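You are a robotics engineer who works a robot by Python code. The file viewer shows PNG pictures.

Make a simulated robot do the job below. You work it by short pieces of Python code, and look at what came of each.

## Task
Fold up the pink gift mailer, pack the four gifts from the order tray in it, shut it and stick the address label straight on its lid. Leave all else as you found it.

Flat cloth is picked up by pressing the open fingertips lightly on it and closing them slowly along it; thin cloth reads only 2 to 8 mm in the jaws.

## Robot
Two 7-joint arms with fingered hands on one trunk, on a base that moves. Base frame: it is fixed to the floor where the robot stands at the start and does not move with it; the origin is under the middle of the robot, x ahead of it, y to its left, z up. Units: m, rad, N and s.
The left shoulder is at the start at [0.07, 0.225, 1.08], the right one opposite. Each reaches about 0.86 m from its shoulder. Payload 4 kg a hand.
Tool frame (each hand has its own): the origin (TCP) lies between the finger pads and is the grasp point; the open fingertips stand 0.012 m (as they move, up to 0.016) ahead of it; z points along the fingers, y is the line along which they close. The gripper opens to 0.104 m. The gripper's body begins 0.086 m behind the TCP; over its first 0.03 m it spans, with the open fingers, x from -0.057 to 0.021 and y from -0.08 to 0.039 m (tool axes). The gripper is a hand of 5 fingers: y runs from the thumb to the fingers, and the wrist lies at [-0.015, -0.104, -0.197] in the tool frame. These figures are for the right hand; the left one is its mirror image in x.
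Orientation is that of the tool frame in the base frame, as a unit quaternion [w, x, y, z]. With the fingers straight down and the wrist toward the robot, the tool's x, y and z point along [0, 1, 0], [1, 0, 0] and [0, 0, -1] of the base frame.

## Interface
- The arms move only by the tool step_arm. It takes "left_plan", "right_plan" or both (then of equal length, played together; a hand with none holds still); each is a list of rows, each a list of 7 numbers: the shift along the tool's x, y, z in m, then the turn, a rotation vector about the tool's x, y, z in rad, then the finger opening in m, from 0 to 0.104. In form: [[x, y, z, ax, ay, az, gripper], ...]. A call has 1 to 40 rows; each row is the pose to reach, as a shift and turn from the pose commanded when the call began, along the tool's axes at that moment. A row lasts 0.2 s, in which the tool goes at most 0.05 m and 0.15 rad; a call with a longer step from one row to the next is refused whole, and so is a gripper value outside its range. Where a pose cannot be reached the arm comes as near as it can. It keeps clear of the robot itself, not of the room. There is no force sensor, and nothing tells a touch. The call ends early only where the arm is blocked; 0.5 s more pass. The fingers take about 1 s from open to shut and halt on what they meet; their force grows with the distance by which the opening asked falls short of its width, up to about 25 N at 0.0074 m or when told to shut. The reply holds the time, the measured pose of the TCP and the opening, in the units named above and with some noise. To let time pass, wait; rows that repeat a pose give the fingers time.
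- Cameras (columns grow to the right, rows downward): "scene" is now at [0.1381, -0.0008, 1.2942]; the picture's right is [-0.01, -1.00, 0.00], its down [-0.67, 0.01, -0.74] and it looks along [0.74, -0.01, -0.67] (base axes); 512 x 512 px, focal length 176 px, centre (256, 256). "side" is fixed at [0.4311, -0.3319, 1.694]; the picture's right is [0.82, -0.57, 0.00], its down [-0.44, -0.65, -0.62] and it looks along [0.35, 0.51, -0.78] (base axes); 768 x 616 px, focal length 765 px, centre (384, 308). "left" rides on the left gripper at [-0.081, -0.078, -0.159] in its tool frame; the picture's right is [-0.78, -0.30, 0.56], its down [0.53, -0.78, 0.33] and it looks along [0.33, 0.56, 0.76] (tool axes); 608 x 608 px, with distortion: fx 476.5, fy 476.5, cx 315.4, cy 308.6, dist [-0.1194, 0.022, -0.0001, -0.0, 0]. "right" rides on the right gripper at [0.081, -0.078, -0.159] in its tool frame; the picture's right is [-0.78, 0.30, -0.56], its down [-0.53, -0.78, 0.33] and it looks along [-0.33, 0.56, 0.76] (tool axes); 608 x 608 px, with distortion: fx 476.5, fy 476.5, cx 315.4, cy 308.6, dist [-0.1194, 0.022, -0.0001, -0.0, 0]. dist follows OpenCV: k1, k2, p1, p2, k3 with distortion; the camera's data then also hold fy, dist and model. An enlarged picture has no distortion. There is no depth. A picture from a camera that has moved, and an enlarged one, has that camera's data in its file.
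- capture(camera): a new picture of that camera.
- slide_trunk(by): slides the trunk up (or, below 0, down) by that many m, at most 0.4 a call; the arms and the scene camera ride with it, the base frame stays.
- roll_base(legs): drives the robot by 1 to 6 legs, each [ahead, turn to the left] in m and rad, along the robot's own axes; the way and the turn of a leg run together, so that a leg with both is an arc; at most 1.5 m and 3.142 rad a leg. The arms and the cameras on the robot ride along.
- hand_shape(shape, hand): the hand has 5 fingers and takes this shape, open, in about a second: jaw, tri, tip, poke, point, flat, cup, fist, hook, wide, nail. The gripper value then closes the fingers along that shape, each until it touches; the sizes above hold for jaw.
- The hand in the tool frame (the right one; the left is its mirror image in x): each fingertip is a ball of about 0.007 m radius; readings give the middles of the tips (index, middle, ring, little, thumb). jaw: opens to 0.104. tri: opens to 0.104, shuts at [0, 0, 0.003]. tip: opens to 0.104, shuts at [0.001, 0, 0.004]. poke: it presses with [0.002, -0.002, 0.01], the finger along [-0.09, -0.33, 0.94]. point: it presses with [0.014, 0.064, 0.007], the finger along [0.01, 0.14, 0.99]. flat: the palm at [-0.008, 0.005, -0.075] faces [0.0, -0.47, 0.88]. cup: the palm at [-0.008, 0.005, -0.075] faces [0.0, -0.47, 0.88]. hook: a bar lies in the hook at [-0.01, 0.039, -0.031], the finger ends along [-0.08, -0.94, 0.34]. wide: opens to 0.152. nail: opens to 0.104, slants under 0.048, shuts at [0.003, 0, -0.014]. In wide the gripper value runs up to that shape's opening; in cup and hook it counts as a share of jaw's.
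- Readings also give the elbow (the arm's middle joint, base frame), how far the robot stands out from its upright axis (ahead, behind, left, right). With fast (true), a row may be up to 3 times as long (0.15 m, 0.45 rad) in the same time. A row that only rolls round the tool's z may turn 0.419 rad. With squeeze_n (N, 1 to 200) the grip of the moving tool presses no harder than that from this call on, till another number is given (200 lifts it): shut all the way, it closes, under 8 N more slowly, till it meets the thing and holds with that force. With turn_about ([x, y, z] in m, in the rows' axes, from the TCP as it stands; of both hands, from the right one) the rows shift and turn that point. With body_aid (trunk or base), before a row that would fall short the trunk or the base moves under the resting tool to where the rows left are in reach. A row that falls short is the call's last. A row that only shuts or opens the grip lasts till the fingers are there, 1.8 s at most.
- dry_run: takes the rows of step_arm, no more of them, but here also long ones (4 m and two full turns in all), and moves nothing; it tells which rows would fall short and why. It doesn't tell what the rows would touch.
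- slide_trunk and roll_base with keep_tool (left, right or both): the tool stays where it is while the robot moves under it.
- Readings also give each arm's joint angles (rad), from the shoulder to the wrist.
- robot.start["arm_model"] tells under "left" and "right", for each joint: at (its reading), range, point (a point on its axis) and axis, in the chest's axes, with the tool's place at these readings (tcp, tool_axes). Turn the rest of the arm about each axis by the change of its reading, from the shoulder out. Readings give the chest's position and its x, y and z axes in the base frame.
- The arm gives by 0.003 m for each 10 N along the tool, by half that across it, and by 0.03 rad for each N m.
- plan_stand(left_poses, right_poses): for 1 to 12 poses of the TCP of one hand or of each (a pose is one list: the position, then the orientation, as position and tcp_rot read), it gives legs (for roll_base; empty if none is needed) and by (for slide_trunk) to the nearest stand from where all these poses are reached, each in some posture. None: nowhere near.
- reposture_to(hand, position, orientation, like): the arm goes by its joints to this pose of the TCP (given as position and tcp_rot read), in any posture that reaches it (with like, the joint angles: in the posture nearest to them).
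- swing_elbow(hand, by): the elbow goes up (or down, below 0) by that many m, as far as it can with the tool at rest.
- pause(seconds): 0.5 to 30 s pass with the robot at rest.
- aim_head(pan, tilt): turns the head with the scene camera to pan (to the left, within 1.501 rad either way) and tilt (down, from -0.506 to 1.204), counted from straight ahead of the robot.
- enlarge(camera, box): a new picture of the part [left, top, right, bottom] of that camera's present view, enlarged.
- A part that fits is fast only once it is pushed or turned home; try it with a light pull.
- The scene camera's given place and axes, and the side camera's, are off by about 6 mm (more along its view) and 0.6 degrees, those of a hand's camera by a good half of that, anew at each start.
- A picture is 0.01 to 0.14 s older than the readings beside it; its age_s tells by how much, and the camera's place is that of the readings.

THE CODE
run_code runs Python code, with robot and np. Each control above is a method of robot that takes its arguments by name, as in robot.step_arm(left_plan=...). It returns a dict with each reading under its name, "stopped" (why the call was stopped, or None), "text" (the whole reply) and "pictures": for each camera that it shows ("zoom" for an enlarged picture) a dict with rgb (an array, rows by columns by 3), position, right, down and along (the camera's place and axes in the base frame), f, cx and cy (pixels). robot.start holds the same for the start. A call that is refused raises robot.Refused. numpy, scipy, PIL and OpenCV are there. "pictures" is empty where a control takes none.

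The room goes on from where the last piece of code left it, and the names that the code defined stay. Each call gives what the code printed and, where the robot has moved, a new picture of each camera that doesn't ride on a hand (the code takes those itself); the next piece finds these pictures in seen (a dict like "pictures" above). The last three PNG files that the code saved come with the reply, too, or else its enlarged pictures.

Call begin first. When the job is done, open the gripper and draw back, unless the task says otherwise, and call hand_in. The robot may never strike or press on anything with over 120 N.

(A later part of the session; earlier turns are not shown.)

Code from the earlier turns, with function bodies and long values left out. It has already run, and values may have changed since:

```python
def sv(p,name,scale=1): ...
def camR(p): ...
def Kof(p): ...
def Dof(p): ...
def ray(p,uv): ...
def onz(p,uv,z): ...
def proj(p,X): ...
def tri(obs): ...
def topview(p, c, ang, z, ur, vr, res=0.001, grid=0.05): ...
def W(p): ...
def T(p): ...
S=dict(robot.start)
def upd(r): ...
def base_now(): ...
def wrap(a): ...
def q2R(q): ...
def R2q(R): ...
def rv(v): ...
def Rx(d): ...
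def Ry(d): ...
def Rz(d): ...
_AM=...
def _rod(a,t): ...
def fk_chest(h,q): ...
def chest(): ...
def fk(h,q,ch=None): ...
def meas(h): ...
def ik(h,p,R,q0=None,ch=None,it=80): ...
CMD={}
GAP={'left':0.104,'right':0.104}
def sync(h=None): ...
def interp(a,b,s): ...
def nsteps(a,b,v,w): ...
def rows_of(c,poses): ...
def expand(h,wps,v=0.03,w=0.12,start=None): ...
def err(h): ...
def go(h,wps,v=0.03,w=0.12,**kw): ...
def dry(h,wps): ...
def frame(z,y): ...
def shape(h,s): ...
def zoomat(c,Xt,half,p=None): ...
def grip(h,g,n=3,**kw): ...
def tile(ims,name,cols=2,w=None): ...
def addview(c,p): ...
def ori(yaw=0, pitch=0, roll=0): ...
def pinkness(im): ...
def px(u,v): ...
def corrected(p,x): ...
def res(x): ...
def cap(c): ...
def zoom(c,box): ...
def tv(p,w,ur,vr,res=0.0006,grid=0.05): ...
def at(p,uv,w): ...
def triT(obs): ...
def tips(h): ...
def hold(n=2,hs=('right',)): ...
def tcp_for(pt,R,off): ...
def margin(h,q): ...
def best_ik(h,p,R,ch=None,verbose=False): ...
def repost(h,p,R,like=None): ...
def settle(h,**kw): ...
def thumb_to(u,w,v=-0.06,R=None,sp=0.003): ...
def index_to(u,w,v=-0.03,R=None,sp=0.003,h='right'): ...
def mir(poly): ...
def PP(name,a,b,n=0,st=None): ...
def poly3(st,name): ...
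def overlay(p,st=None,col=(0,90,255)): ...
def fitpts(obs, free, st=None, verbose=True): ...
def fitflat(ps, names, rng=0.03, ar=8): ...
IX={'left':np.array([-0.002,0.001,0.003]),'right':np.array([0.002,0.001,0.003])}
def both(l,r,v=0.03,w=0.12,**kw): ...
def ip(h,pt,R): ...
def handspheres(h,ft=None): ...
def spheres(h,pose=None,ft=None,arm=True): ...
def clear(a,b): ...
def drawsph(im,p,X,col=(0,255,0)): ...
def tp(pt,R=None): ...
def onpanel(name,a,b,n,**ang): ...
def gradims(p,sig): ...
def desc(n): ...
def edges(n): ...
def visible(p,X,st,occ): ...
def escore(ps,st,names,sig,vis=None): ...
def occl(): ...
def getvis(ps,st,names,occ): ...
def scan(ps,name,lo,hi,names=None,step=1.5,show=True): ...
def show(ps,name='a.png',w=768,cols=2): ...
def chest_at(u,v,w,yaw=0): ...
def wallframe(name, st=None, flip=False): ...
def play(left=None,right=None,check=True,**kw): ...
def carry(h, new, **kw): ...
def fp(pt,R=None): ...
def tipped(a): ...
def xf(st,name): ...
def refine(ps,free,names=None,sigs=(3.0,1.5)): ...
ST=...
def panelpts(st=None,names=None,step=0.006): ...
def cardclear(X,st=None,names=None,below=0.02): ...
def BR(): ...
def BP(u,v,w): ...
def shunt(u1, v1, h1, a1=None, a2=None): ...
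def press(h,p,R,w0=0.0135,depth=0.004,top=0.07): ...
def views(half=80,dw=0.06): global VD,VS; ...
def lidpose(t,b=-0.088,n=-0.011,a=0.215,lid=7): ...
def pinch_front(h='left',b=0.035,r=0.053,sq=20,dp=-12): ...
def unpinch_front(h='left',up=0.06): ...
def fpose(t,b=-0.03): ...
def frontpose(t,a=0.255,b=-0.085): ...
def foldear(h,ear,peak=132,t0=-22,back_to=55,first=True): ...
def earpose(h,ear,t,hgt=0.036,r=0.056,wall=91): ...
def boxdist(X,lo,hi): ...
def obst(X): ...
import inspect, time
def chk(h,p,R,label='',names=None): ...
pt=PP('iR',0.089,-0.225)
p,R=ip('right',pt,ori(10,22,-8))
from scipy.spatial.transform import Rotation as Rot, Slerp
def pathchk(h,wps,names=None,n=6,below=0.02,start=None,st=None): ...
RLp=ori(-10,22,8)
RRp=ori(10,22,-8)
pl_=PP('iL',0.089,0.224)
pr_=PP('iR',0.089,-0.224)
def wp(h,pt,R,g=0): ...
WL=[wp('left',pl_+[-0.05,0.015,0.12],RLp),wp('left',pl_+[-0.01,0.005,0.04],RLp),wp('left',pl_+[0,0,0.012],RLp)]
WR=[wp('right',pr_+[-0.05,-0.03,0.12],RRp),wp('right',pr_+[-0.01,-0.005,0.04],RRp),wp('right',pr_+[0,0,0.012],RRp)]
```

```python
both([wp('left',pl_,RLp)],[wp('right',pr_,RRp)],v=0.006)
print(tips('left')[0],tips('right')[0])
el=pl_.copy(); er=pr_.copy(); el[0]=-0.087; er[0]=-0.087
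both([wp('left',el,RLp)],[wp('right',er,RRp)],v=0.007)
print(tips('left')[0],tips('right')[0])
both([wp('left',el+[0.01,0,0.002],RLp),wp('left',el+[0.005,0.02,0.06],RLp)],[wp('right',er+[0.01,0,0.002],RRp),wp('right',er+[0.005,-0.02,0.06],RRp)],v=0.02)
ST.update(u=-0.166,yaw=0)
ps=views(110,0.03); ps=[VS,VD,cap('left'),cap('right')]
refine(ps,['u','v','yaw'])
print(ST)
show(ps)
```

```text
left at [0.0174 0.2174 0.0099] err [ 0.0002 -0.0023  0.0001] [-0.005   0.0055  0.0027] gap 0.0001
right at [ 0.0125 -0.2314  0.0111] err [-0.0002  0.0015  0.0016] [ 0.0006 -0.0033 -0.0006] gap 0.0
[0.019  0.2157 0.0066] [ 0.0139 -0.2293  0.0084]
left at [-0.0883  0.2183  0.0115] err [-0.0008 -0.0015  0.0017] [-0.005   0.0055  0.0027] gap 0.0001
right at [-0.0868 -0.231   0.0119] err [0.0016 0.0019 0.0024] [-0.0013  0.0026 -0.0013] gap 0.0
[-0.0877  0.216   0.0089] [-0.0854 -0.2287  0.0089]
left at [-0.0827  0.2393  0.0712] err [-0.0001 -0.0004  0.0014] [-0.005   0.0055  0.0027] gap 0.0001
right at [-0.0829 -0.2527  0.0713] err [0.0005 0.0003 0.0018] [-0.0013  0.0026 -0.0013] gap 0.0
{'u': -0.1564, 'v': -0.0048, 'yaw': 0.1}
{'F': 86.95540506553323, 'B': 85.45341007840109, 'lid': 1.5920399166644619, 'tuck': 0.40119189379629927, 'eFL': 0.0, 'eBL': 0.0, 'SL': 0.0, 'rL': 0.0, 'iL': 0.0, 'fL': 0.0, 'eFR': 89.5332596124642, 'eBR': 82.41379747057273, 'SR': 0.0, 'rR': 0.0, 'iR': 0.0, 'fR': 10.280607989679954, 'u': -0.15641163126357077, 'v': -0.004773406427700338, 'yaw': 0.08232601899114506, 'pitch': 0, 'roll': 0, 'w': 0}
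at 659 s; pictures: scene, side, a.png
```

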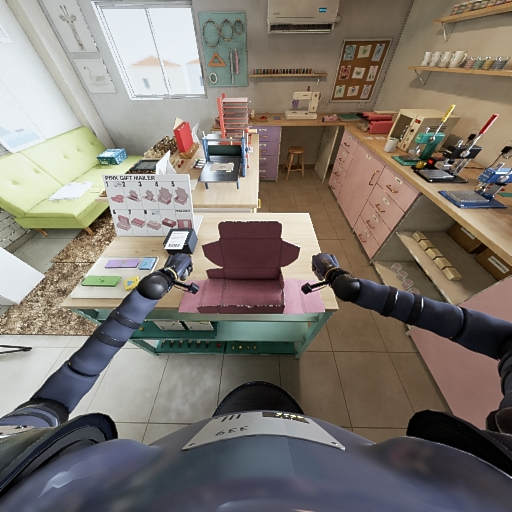

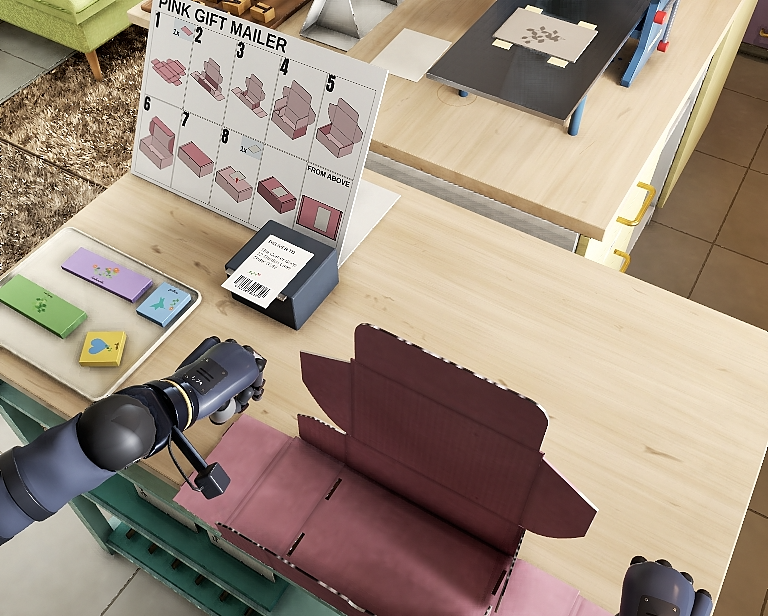

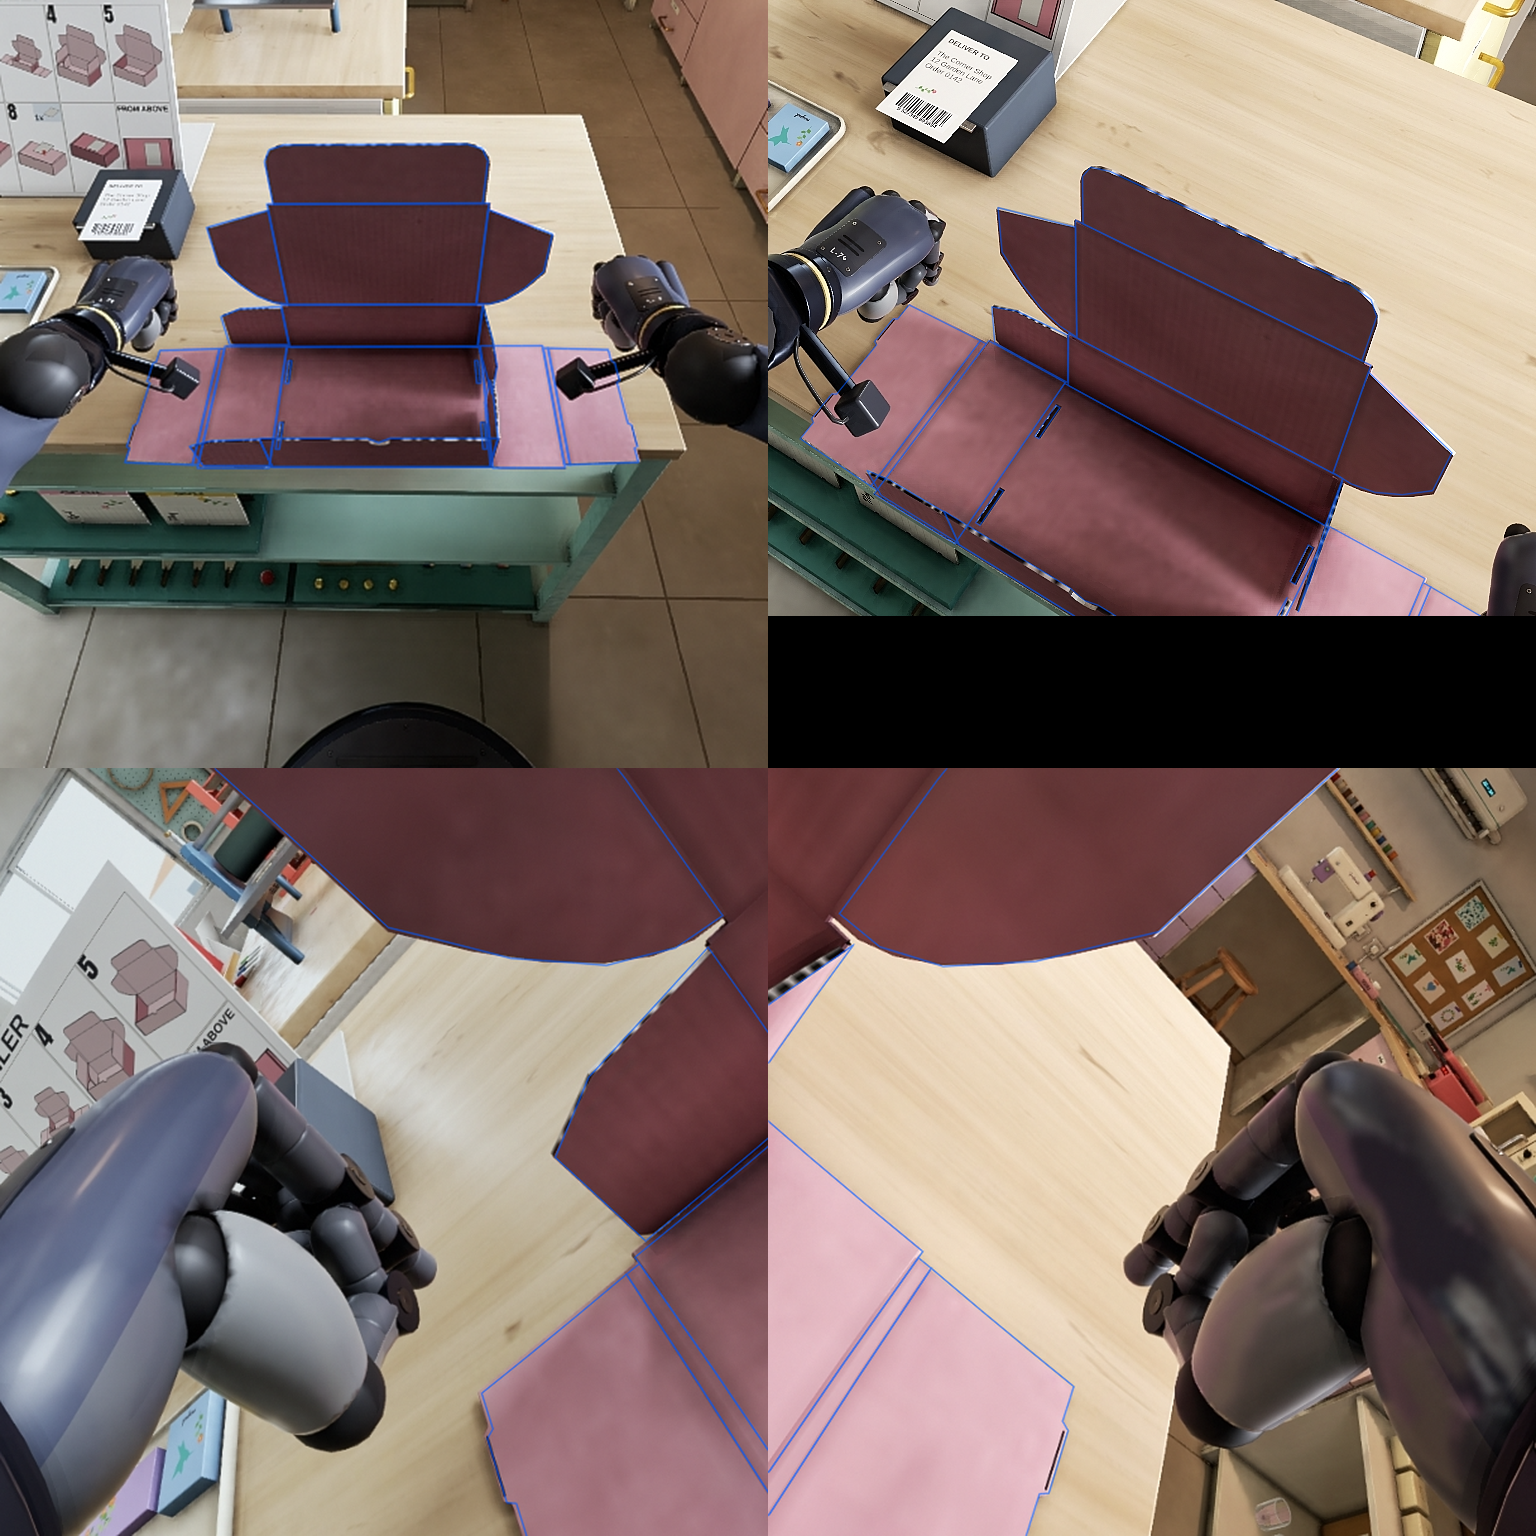

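```python
def reach(h,poses,du=0,dv=0,dw=0,q0=None):
    c,A=chest(); ch=(c+np.array([du,dv,dw]),A)
    q=q0; out=[]
    for p in poses:
        q,e=ik(h,np.array(p[0],float),p[1],q,ch); out.append((round(e,3),round(float(margin(h,q).min()),2),int(margin(h,q).argmin())+1))
    return out
RH=ori(88,8)
for du in (0,-0.05,-0.1):
  for dw in (0,-0.06):
    print(du,dw,'R',reach('right',[(BP(0,-0.03,0.12),RH),(BP(0,-0.03,0.01),RH)],du,0,dw))
    print('   eFL',reach('left',[earpose('left','eFL',t) for t in (-22,20,70,129)],du,0,dw))
    print('   eBL',reach('left',[earpose('left','eBL',t) for t in (-28,20,70,129)],du,0,dw))
```

```text
0 0 R [(0.0, 0.71, 3), (0.0, 0.71, 3)]
   eFL [(0.0, 0.61, 4), (0.0, 0.73, 4), (0.0, 0.94, 4), (0.0, 1.07, 4)]
   eBL [(0.02, 0.05, 4), (0.019, 0.03, 4), (0.08, 0.03, 4), (0.127, 0.03, 4)]
0 -0.06 R [(0.0, 0.73, 4), (0.0, 0.81, 3)]
   eFL [(0.0, 0.42, 4), (0.0, 0.56, 4), (0.0, 0.77, 4), (0.0, 0.9, 4)]
   eBL [(0.0, 0.41, 6), (0.0, 0.38, 3), (0.0, 0.4, 3), (0.0, 0.61, 3)]
-0.05 0 R [(0.0, 0.78, 5), (0.0, 0.77, 5)]
   eFL [(0.0, 0.71, 4), (0.0, 0.86, 4), (0.0, 1.12, 4), (0.0, 1.04, 6)]
   eBL [(0.058, 0.03, 4), (0.019, 0.03, 4), (0.049, 0.03, 4), (0.096, 0.03, 4)]
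-0.05 -0.06 R [(0.0, 0.84, 5), (0.0, 0.87, 5)]
   eFL [(0.0, 0.53, 4), (0.0, 0.69, 4), (0.0, 0.94, 4), (0.0, 1.1, 6)]
   eBL [(0.035, 0.03, 4), (0.008, 0.03, 4), (0.073, 0.03, 4), (0.123, 0.03, 4)]
-0.1 0 R [(0.0, 0.71, 5), (0.0, 0.69, 5)]
   eFL [(0.0, 0.83, 4), (0.0, 1.01, 4), (0.0, 1.15, 4), (0.0, 0.92, 4)]
   eBL [(0.097, 0.03, 4), (0.057, 0.03, 4), (0.016, 0.03, 4), (0.064, 0.03, 4)]
-0.1 -0.06 R [(0.0, 0.76, 5), (0.0, 0.77, 5)]
   eFL [(0.0, 0.66, 4), (0.0, 0.84, 4), (0.0, 1.12, 3), (0.0, 1.01, 6)]
   eBL [(0.072, 0.22, 3), (0.031, 0.18, 3), (0.0, 0.18, 3), (0.0, 0.31, 3)]
at 659 s; pictures: none, as the robot has not moved
```

```python
for du,dw in ((0.03,-0.03),(0.05,-0.03),(0.05,0),(0.03,-0.06)):
    print(du,dw,'R',reach('right',[(BP(0,-0.03,0.16),RH),(BP(0,-0.03,0.01),RH)],du,0,dw))
    print('   eFL',reach('left',[earpose('left','eFL',t) for t in (-22,20,70,129)],du,0,dw))
    print('   eBL',reach('left',[earpose('left','eBL',t) for t in (-28,20,70,129)],du,0,dw))
for ear,t0 in (('eFL',-22),('eBL',-28)):
    for t in (t0,0,45,90,129):
        s=dict(ST); s[ear]=max(t,0)
        if ear=='eBL': s['eFL']=86
        X=spheres('left',earpose('left',ear,t),arm=False)
        print(ear,t,obst(X),cardclear(X,s))
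```

```text
0.03 -0.03 R [(0.0, 0.61, 4), (0.0, 0.79, 3)]
   eFL [(0.0, 0.46, 4), (0.0, 0.57, 4), (0.0, 0.76, 4), (0.0, 0.87, 4)]
   eBL [(0.0, 0.5, 6), (0.0, 0.49, 3), (0.0, 0.53, 3), (0.0, 0.75, 3)]
0.05 -0.03 R [(0.0, 0.53, 4), (0.0, 0.72, 4)]
   eFL [(0.0, 0.43, 4), (0.0, 0.53, 4), (0.0, 0.71, 4), (0.0, 0.81, 4)]
   eBL [(0.0, 0.56, 3), (0.0, 0.53, 3), (0.0, 0.57, 3), (0.0, 0.71, 4)]
0.05 0 R [(0.0, 0.55, 4), (0.0, 0.69, 3)]
   eFL [(0.0, 0.53, 4), (0.0, 0.63, 4), (0.0, 0.8, 4), (0.0, 0.89, 4)]
   eBL [(0.0, 0.52, 6), (0.0, 0.57, 3), (0.0, 0.62, 3), (0.0, 0.79, 4)]
0.03 -0.06 R [(0.0, 0.59, 4), (0.0, 0.74, 4)]
   eFL [(0.0, 0.37, 4), (0.0, 0.49, 4), (0.0, 0.68, 4), (0.0, 0.8, 4)]
   eBL [(0.0, 0.47, 3), (0.0, 0.43, 3), (0.0, 0.46, 3), (0.0, 0.69, 4)]
eFL -22 {'disp': 0.277, 'tray': 0.198, 'board': 0.424, 'table': 0.061} {'eFL': (0.019, 10)}
eFL 0 {'disp': 0.253, 'tray': 0.172, 'board': 0.401, 'table': 0.045} {'eFL': (-0.001, 10)}
eFL 45 {'disp': 0.209, 'tray': 0.113, 'board': 0.354, 'table': 0.031} {'eFL': (0.0, 10)}
eFL 90 {'disp': 0.185, 'tray': 0.095, 'board': 0.328, 'table': 0.031} {'eFL': (0.002, 10)}
eFL 129 {'disp': 0.175, 'tray': 0.119, 'board': 0.322, 'table': 0.031} {'eFL': (0.003, 10)}
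eBL -28 {'disp': 0.018, 'tray': 0.05, 'board': 0.167, 'table': 0.032} {'eBL': (0.016, 6)}
eBL 0 {'disp': 0.048, 'tray': 0.045, 'board': 0.195, 'table': 0.032} {'eBL': (-0.006, 7), 'fL': (0.015, 20)}
eBL 45 {'disp': 0.103, 'tray': 0.055, 'board': 0.249, 'table': 0.031} {'eBL': (-0.002, 7), 'fL': (0.018, 36)}
eBL 90 {'disp': 0.152, 'tray': 0.09, 'board': 0.293, 'table': 0.031} {'eFL': (0.015, 7), 'eBL': (0.002, 10)}
eBL 129 {'disp': 0.176, 'tray': 0.136, 'board': 0.31, 'table': 0.031} {'eFL': (0.0, 74), 'eBL': (0.004, 10), 'fL': (0.019, 52)}
at 659 s; pictures: none, as the robot has not moved
```

```python
both([([-0.12,0.27,0.13],RLp),([-0.24,0.27,0.13],ori(-40,35))],[([-0.12,-0.27,0.14],RRp),([-0.21,-0.22,0.17],ori(60,15))],v=0.035)
r=upd(robot.roll_base(legs=[[0.05,0]])); sync(); print(base_now(),chest()[0])
shape('right','jaw'); sync('right'); print(GAP)
wps=[(BP(-0.005,-0.035,0.15),RH,0.085)]
pathchk('right',wps+[(BP(-0.005,-0.035,0.012),RH,0.085)])
go('right',wps,v=0.035)
views(90,0.03); ps=[VS,VD,cap('left'),cap('right')]
refine(ps,['u','v','yaw','F','B','eFR','eBR'])
show(ps)
```

```text
left at [-0.2415  0.2671  0.1316] err [-0.0015 -0.0029  0.0016] [-0.0002  0.001   0.0041] gap 0.0001
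right at [-0.2087 -0.22    0.1721] err [ 0.0013 -0.      0.0021] [ 0.0016  0.0046 -0.0023] gap 0.0
(np.float64(-0.5870892190663985), np.float64(-0.03575764052627536), np.float64(0.01339433326138928)) [-0.5891 -0.0327  0.4254]
{'left': 0.0, 'right': 0.0931}
right seg 0 {'fR': (0.017, np.float64(0.17), 58)}
right seg 1 {'eFR': (0.011, np.float64(1.0), 72), 'table': (-0.004, np.float64(1.0)), 'floor': (-0.005, np.float64(1.0), 75), 'SR': (0.018, np.float64(1.0), 74)}
right at [-0.1583 -0.0378  0.149 ] err [ 0.003   0.0019 -0.001 ] [-0.001  -0.0011  0.0008] gap 0.0836
{'u': -0.1566, 'v': -0.0038, 'yaw': 0.2, 'F': 86.8, 'B': 85.3, 'eFR': 89.5, 'eBR': 82.4}
at 667 s; pictures: scene, side, a.png
```

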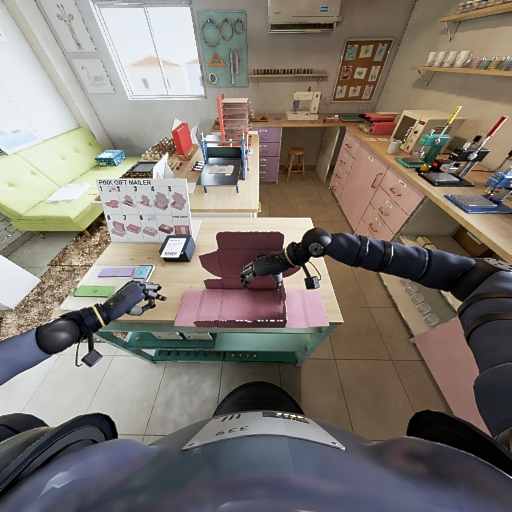

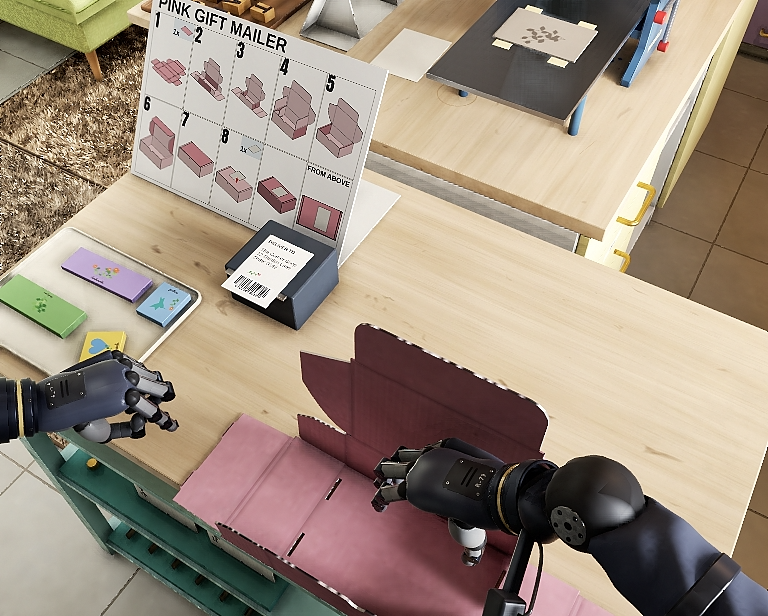

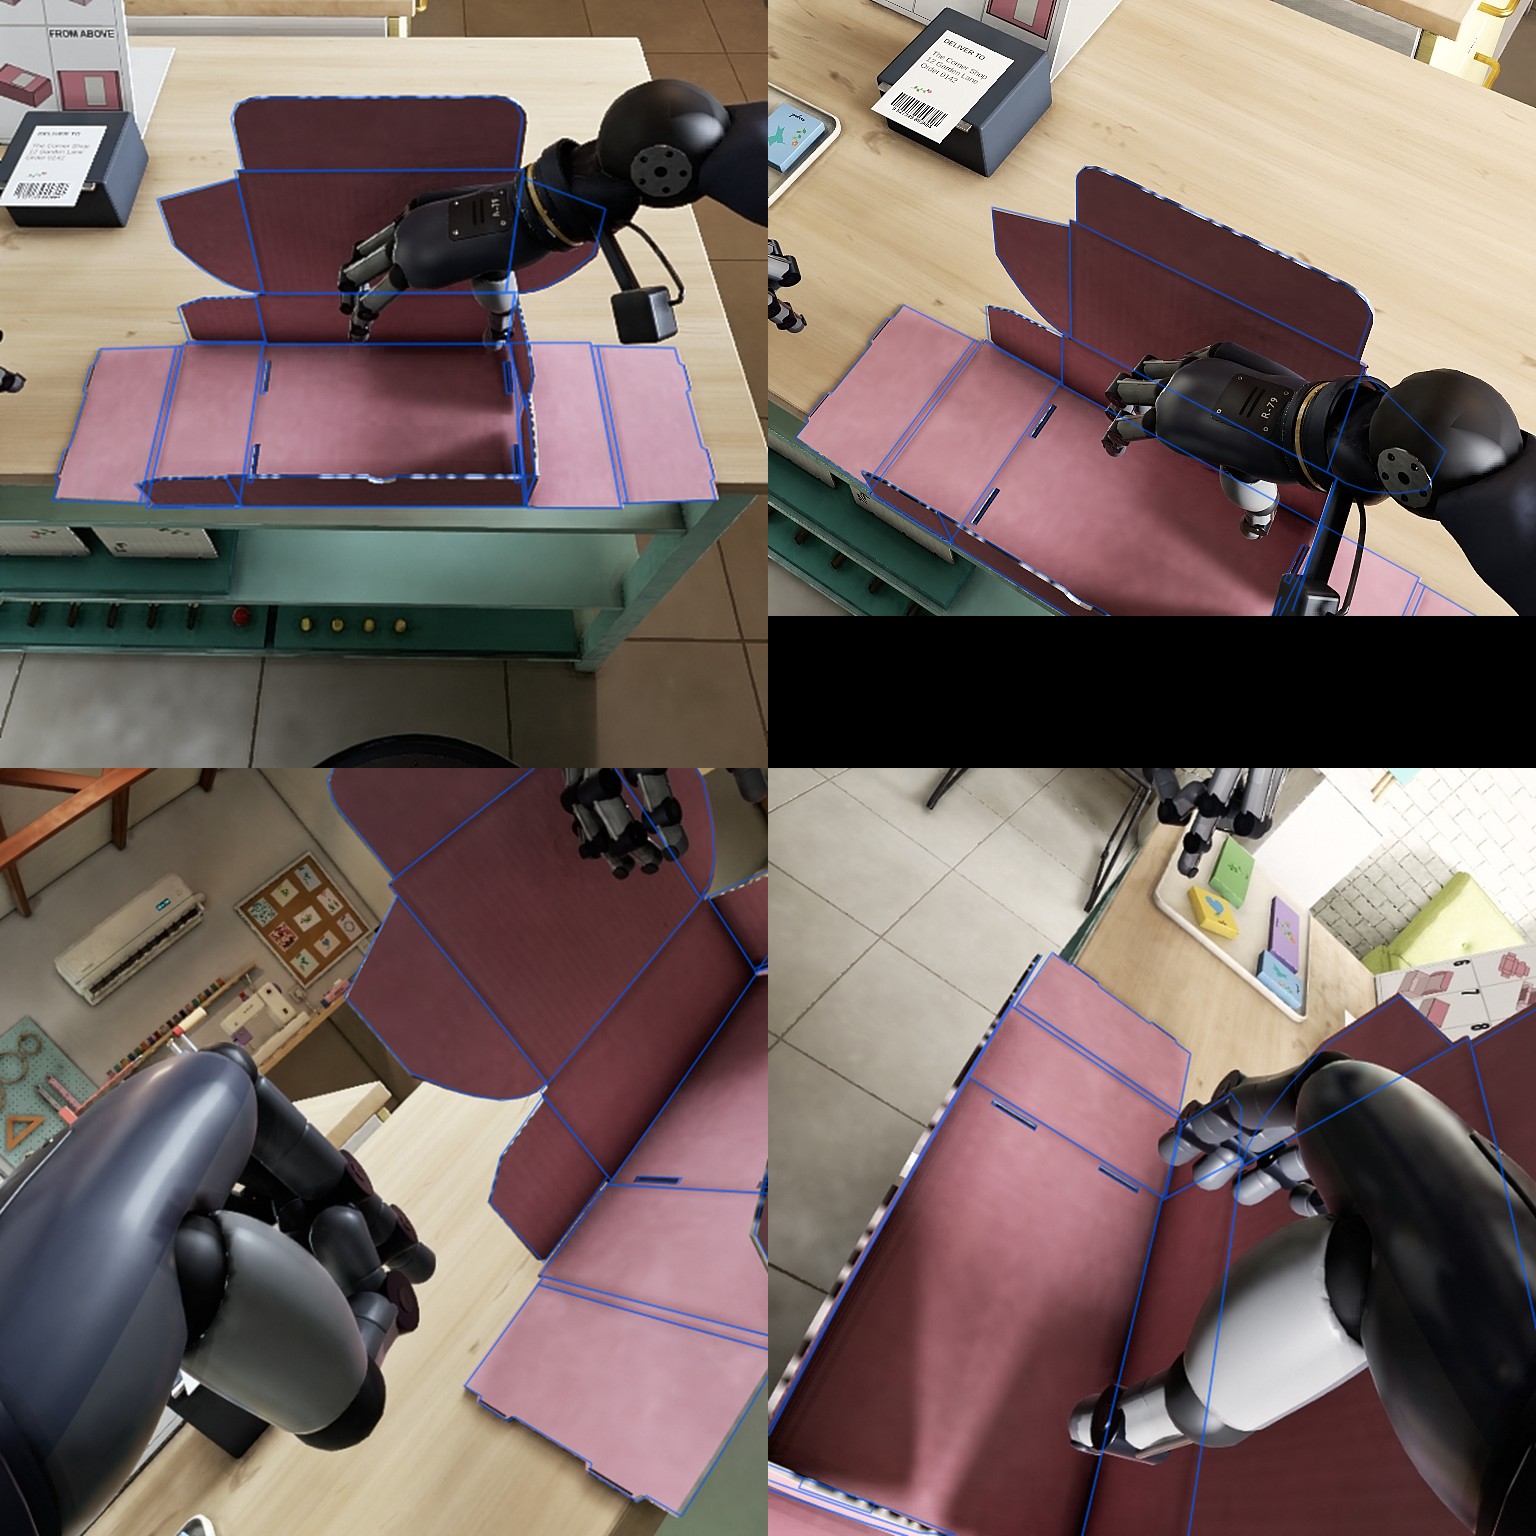

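```python
RH=ori(88,0)
go('right',[(BP(-0.003,-0.02,0.13),RH)],quiet=True)
press('right',BP(-0.003,-0.02,0),RH,w0=0.014,depth=0.006)
foldear('left','eFL',peak=128)
print(ST)
```

```text
right at [-0.1603 -0.0218  0.0148] err [-0.0007  0.002   0.0068] [ 0.0117 -0.0028  0.0041] gap 0.0825
[0.0112 0.0125 0.0154 0.0301 0.0103]
{'u': -0.1562, 'v': -0.0049, 'yaw': -0.1}
eFL 85.0 score 97.4 median 55.3
{'u': -0.1576, 'v': -0.0048, 'yaw': -0.1, 'F': 87.9, 'B': 85.1, 'lid': 1.9, 'eFL': 85.0}
{'F': 87.86630657016127, 'B': 85.05806351846277, 'lid': 1.8733766588394478, 'tuck': 0.40119189379629927, 'eFL': 84.99713696353967, 'eBL': 0.0, 'SL': 0.0, 'rL': 0.0, 'iL': 0.0, 'fL': 0.0, 'eFR': 89.49206698172048, 'eBR': 82.4066542815621, 'SR': 0.0, 'rR': 0.0, 'iR': 0.0, 'fR': 10.280607989679954, 'u': -0.15760304829397173, 'v': -0.004845386069055066, 'yaw': -0.08545410237053958, 'pitch': 0, 'roll': 0, 'w': 0}
at 683 s; pictures: scene, side, a.png
```

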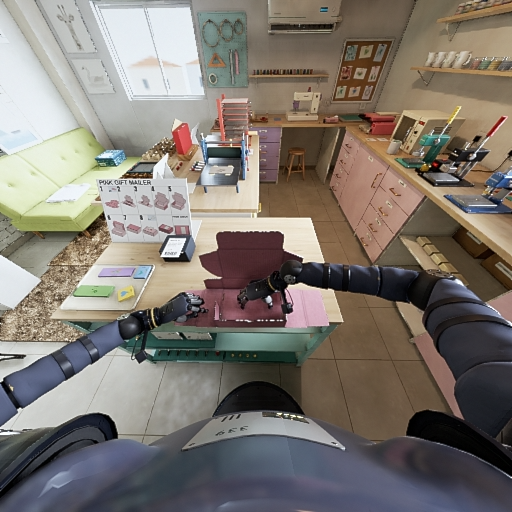

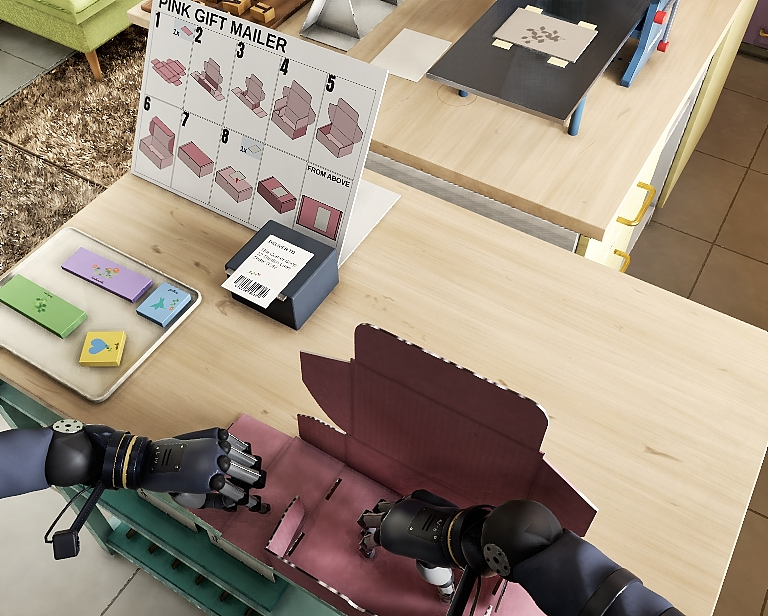

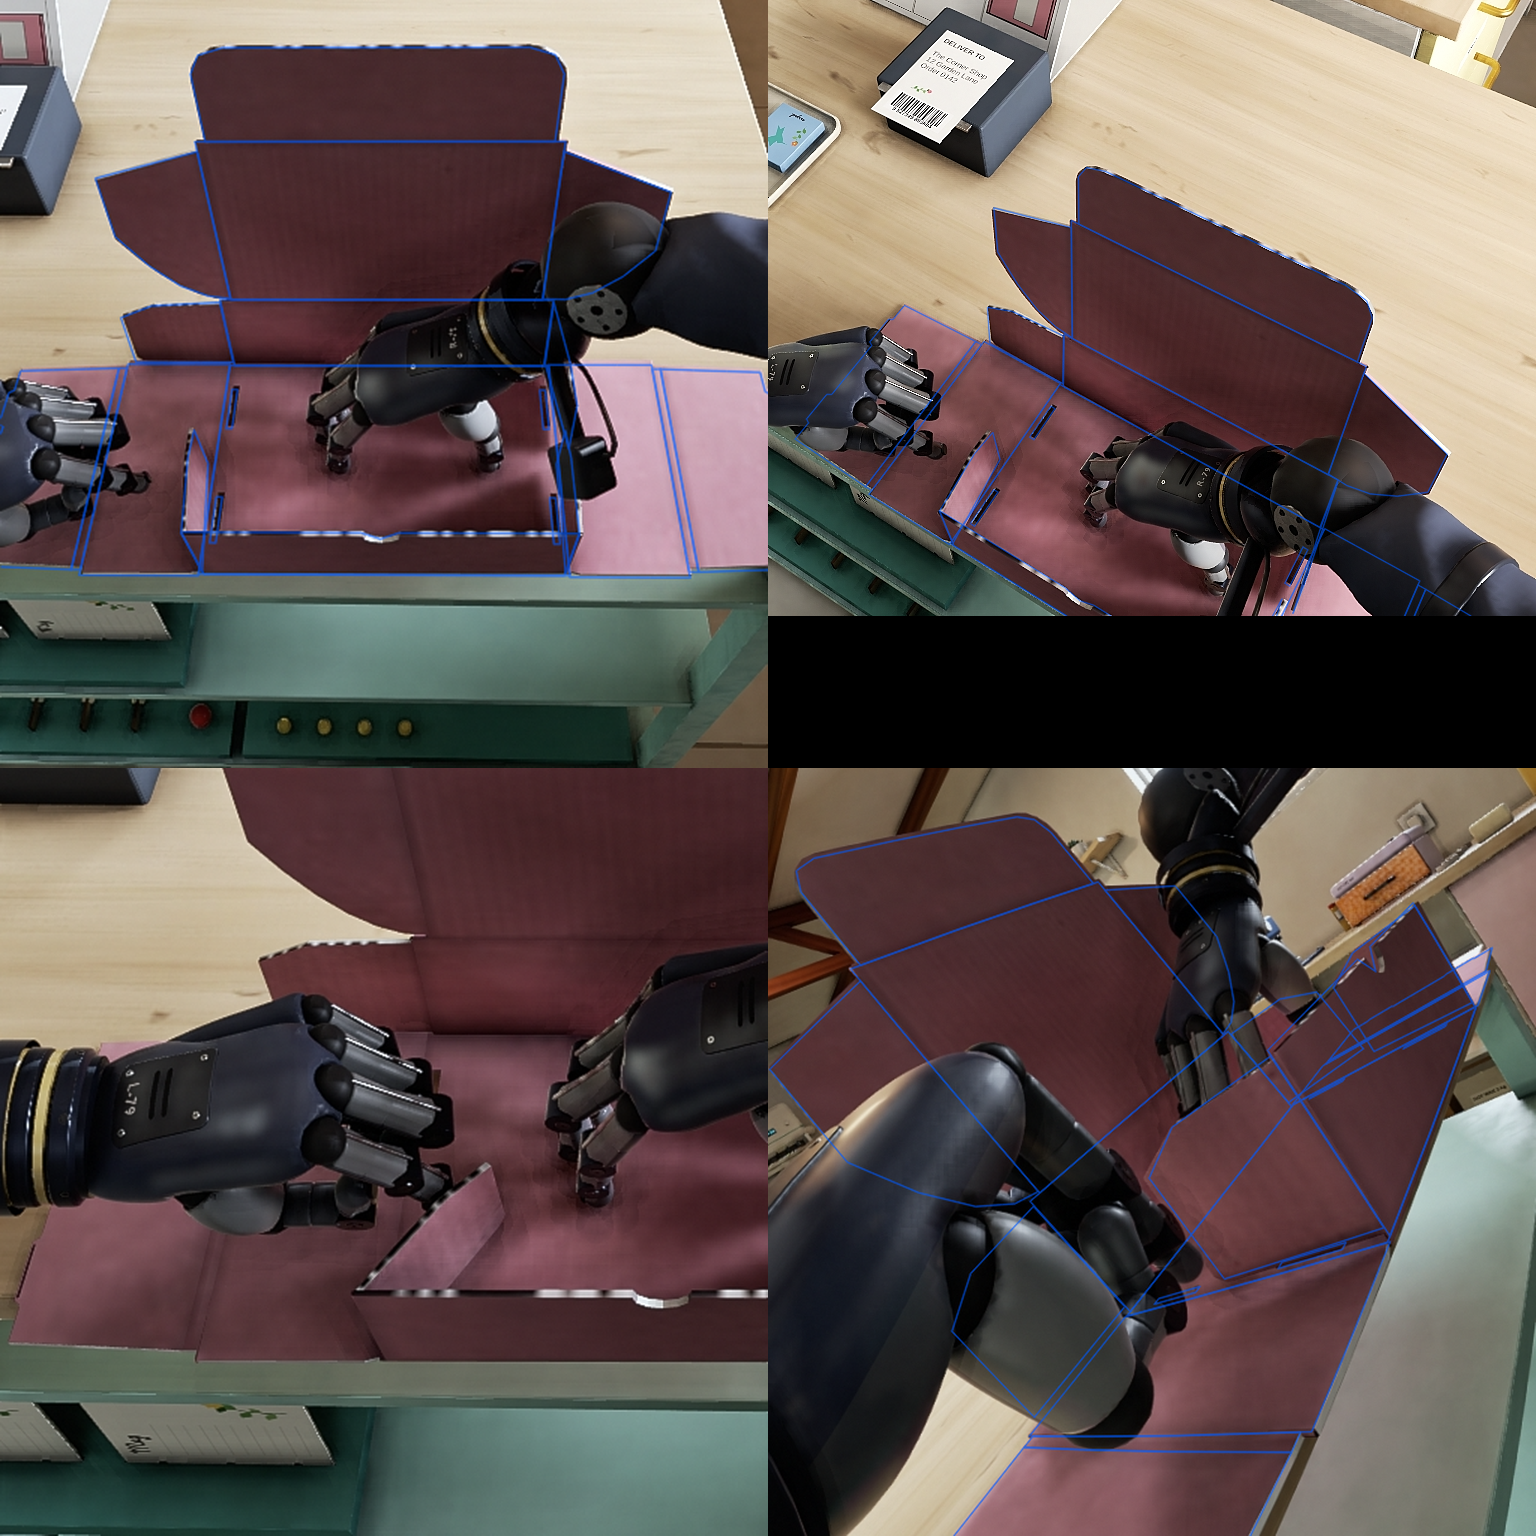

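```python
p0=earpose('left','eBL',-24)
o=np.array([-0.004,0.045,0.012])
wps=[(CMD['left'][0]+[0,0.06,0.02],CMD['left'][1]),(p0[0]+o+[-0.05,0.005,0.01],p0[1]),(p0[0]+o,p0[1]),(p0[0],p0[1])]
print([np.round(w[0],3) for w in wps])
pathchk('left',wps+[earpose('left','eBL',-10)])
print(dry('left',wps+[earpose('left','eBL',t) for t in (0,45,90,128)]))
```

```text
[array([-0.19 ,  0.214,  0.061]), array([-0.101,  0.209,  0.064]), array([-0.051,  0.204,  0.054]), array([-0.047,  0.159,  0.042])]
left seg 0 {}
left seg 1 {}
left seg 2 {'eBL': (0.012, np.float64(0.67), 10)}
left seg 3 {'disp': (0.022, np.float64(1.0)), 'eBL': (0.012, np.float64(0.67), 7)}
left seg 4 {'disp': (0.024, np.float64(0.17)), 'eBL': (0.001, np.float64(1.0), 6), 'fL': (0.02, np.float64(1.0), 20)}
every row is in reach
left fingertips at the last pose, as now bent (base frame): [[0.611, 0.017, 0.859], [0.589, 0.05, 0.892], [0.593, 0.067, 0.896], [0.595, 0.08, 0.9], [0.583, 0.035, 0.888]]
at 683 s; pictures: scene, side
```

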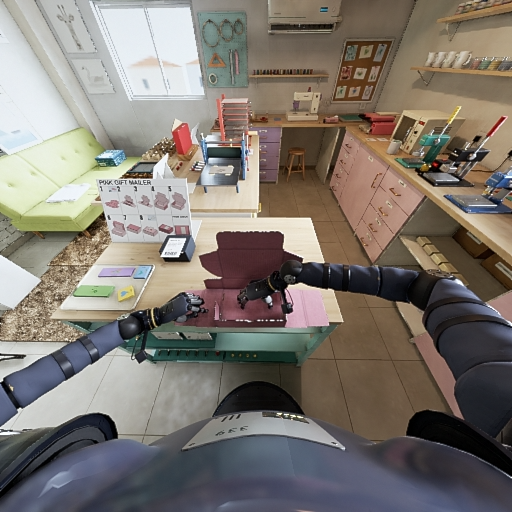

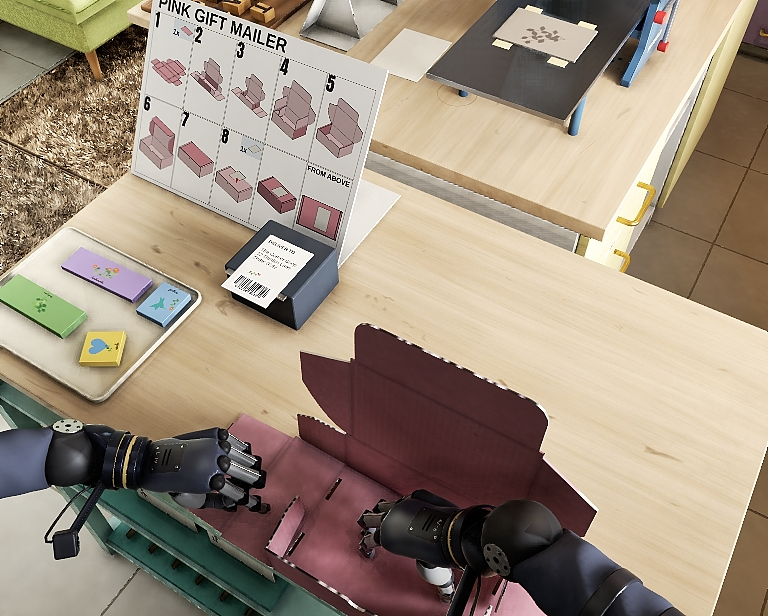

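```python
go('left',wps[:3],v=0.03,quiet=True); settle('left',quiet=True); IX['left']=np.array(S['left_fingertips'][0]); print(IX)
go('left',[earpose('left','eBL',-24)],v=0.015,quiet=True)
foldear('left','eBL',peak=128,t0=-24,first=False)
print(ST)
```

```text
{'left': array([-0.0028,  0.0013,  0.0037]), 'right': array([0.0023, 0.0006, 0.0029])}
{'u': -0.1561, 'v': -0.0046, 'yaw': -0.1}
B 88.0 score 366.0 median 160.6
eBL 82.0 score 112.8 median 73.7
{'u': -0.1567, 'v': -0.005, 'yaw': 0.1, 'F': 87.2, 'B': 87.9, 'lid': 1.7, 'eBL': 82.2}
{'F': 87.2110426342797, 'B': 87.94799816376494, 'lid': 1.7068457534409927, 'tuck': 0.40119189379629927, 'eFL': 84.99713696353967, 'eBL': 82.22669164030614, 'SL': 0.0, 'rL': 0.0, 'iL': 0.0, 'fL': 0.0, 'eFR': 89.49206698172048, 'eBR': 82.4066542815621, 'SR': 0.0, 'rR': 0.0, 'iR': 0.0, 'fR': 10.280607989679954, 'u': -0.15667616358607417, 'v': -0.005028121579749057, 'yaw': 0.1120176820363431, 'pitch': 0, 'roll': 0, 'w': 0}
at 692 s; pictures: scene, side, a.png
```

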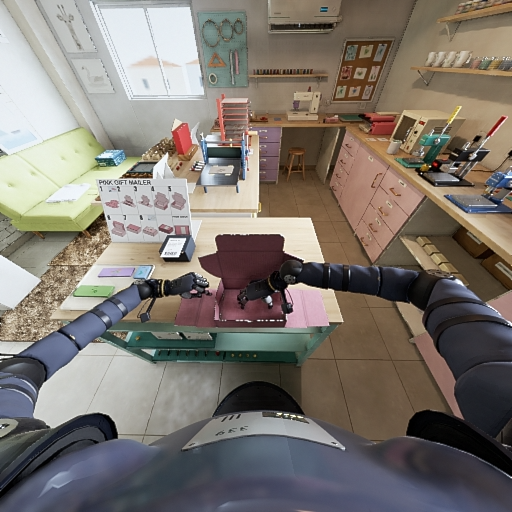

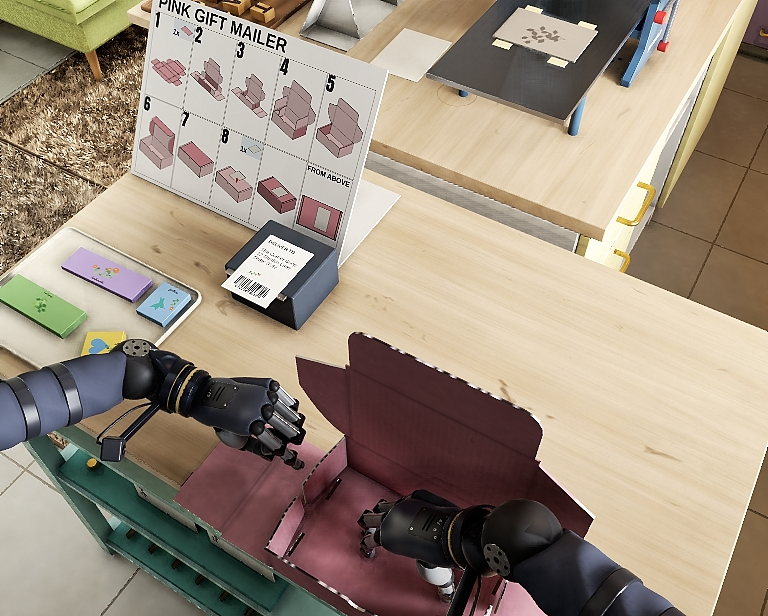

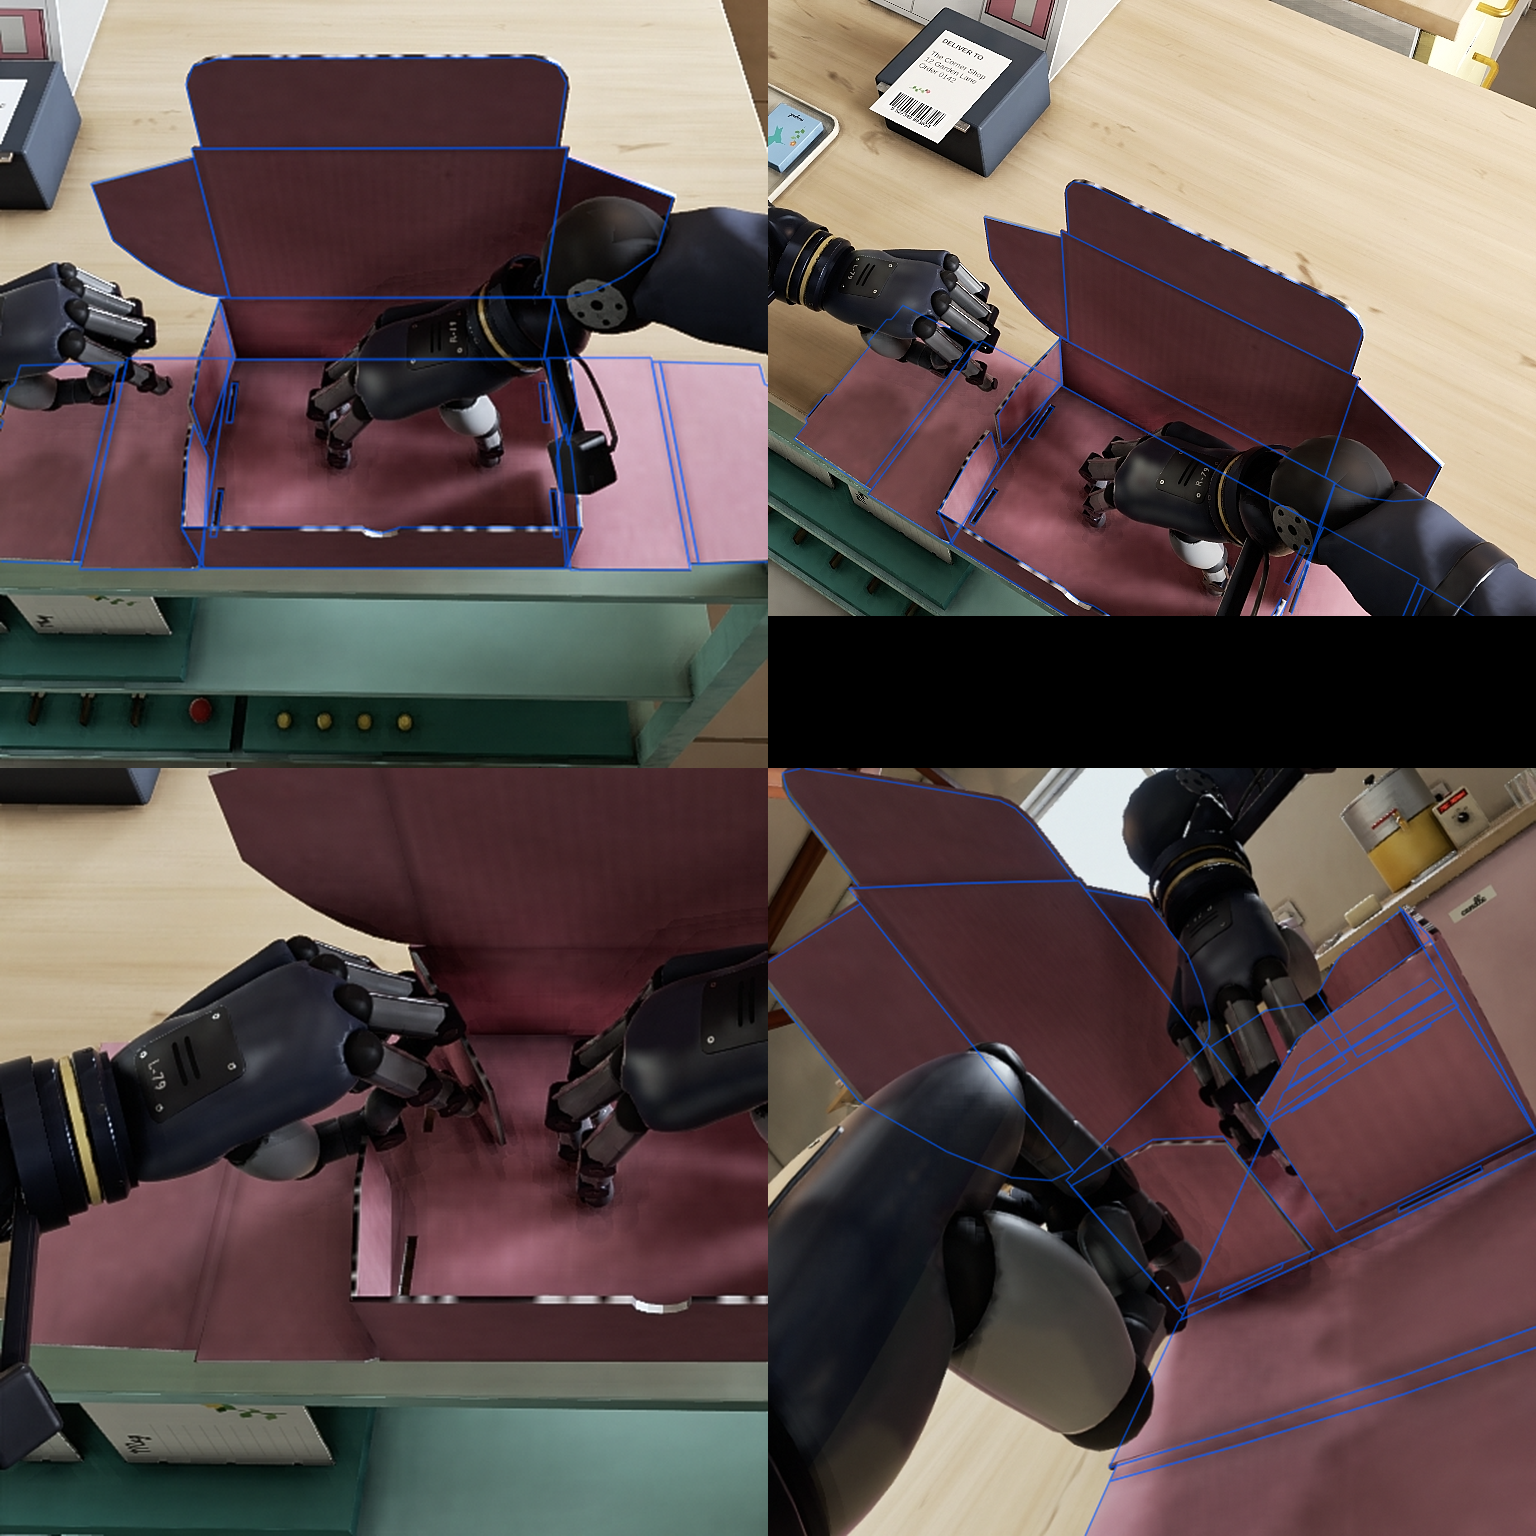

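```python
print('shoulders',fk('left',np.array(S['left_joint angles']))[2][1],fk('right',np.array(S['right_joint angles']))[2][1])
print(_AM['left']['rng'], S['trunk travel left (down, up)'])
def shake(h,psi,elev=0,roll=0):
    # handshake pose: z yawed inward by psi, raised by elev; roll>0 turns toward palm-down
    sg=1 if h=='left' else -1
    z=np.array([np.cos(np.radians(psi))*np.cos(np.radians(elev)),-sg*np.sin(np.radians(psi))*np.cos(np.radians(elev)),np.sin(np.radians(elev))])
    side=np.cross([0,0,1.],z); side/=np.linalg.norm(side); up=np.cross(z,side)
    y=sg*side*np.cos(np.radians(roll))+up*np.sin(np.radians(roll))
    return frame(z,y)
def sidepose(h,t,a,R,r=0.062,n=-0.0105):
    sg=1 if h=='left' else -1; nm='SL' if h=='left' else 'SR'
    return ip(h,onpanel(nm,a,sg*(0.118+r),n,**{nm:t}),BR()@R)
c0,A0=chest()
res=[]
for du in (0,-0.08,-0.15):
  for dw in (0,-0.07,-0.14):
    ch=(c0+[du,0,dw],A0)
    mr=reach('right',[(BP(0,-0.04,0.012),RH),(BP(0,-0.04,0.13),RH)],du,0,dw)
    for psi in (25,40):
      for elev in (0,-12):
        for roll in (0,25):
            R=shake('left',psi,elev,roll)
            b=best_ik('left',*sidepose('left',-12,-0.065,R),ch=ch)
            if b is None: continue
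            m=reach('left',[sidepose('left',t,a,R) for t,a in((-12,-0.065),(30,-0.055),(90,-0.045))],du,0,dw,q0=b[1])
            if max(x[0] for x in m)<0.002: res.append((min(x[1] for x in m),du,dw,psi,elev,roll,np.round(b[1],2).tolist(),mr))
res.sort(reverse=True)
for x in res[:14]: print(x)
print(S['left_joint angles'])
```

```text
shoulders [-0.5204  0.1919  0.4241] [-0.5148 -0.2581  0.4241]
[[-1.1519  2.9671]
 [-0.4014  2.5656]
 [-2.5656  2.5656]
 [ 0.0349  2.5133]
 [-2.8623  2.8623]
 [-2.0071  2.0071]
 [-3.002   3.002 ]] [-0.74, 0.2]
(0.84, -0.08, 0, 40, 0, 25, [-0.18, 0.49, -0.63, 1.3, 0.81, 1.01, 0.85], [(0.0, 0.89, 2), (0.0, 0.9, 4)])
(0.82, -0.15, 0, 40, 0, 25, [0.02, 0.45, -0.68, 1.15, 0.85, 0.96, 0.89], [(0.0, 0.73, 2), (0.0, 0.82, 2)])
(0.81, -0.15, 0, 40, -12, 25, [-0.03, 0.56, -0.7, 1.39, 1.1, 0.73, 0.57], [(0.0, 0.73, 2), (0.0, 0.82, 2)])
(0.81, -0.15, 0, 25, -12, 25, [0.03, 0.53, -0.88, 1.42, 1.5, 1.02, 0.21], [(0.0, 0.73, 2), (0.0, 0.82, 2)])
(0.8, -0.08, 0, 25, 0, 25, [-0.13, 0.45, -0.79, 1.33, 1.16, 1.21, 0.51], [(0.0, 0.89, 2), (0.0, 0.9, 4)])
(0.73, -0.15, -0.07, 40, 0, 25, [-0.03, 0.6, -0.7, 1.49, 1.1, 0.85, 0.65], [(0.0, 0.8, 2), (0.0, 0.84, 2)])
(0.73, -0.15, -0.07, 25, 0, 25, [0.02, 0.55, -0.84, 1.52, 1.41, 1.11, 0.3], [(0.0, 0.8, 2), (0.0, 0.84, 2)])
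(0.71, -0.15, 0, 25, 0, 25, [-0.01, 0.34, -0.68, 1.18, 1.08, 1.07, 0.58], [(0.0, 0.73, 2), (0.0, 0.82, 2)])
(0.68, 0, 0, 40, 0, 25, [-0.38, 0.51, -0.58, 1.41, 0.75, 1.09, 0.84], [(0.0, 0.76, 4), (0.0, 0.58, 4)])
(0.68, -0.15, 0, 25, -12, 0, [0.07, 0.59, -0.95, 1.6, 1.95, 1.04, 0.24], [(0.0, 0.73, 2), (0.0, 0.82, 2)])
(0.67, -0.08, 0, 25, -12, 25, [-0.15, 0.57, -0.85, 1.55, 1.43, 1.1, 0.2], [(0.0, 0.89, 2), (0.0, 0.9, 4)])
(0.66, -0.08, 0, 40, 0, 0, [-0.25, 0.56, -0.64, 1.54, 1.18, 0.76, 0.87], [(0.0, 0.89, 2), (0.0, 0.9, 4)])
(0.66, -0.08, 0, 40, -12, 25, [-0.19, 0.65, -0.74, 1.52, 1.13, 0.85, 0.51], [(0.0, 0.89, 2), (0.0, 0.9, 4)])
(0.66, -0.15, 0, 40, -12, 0, [0.04, 0.7, -0.89, 1.59, 1.78, 0.73, 0.4], [(0.0, 0.73, 2), (0.0, 0.82, 2)])
[0.41, 0.876, -0.812, 1.365, -0.56, 1.068, 1.234]
at 692 s; pictures: none, as the robot has not moved
```

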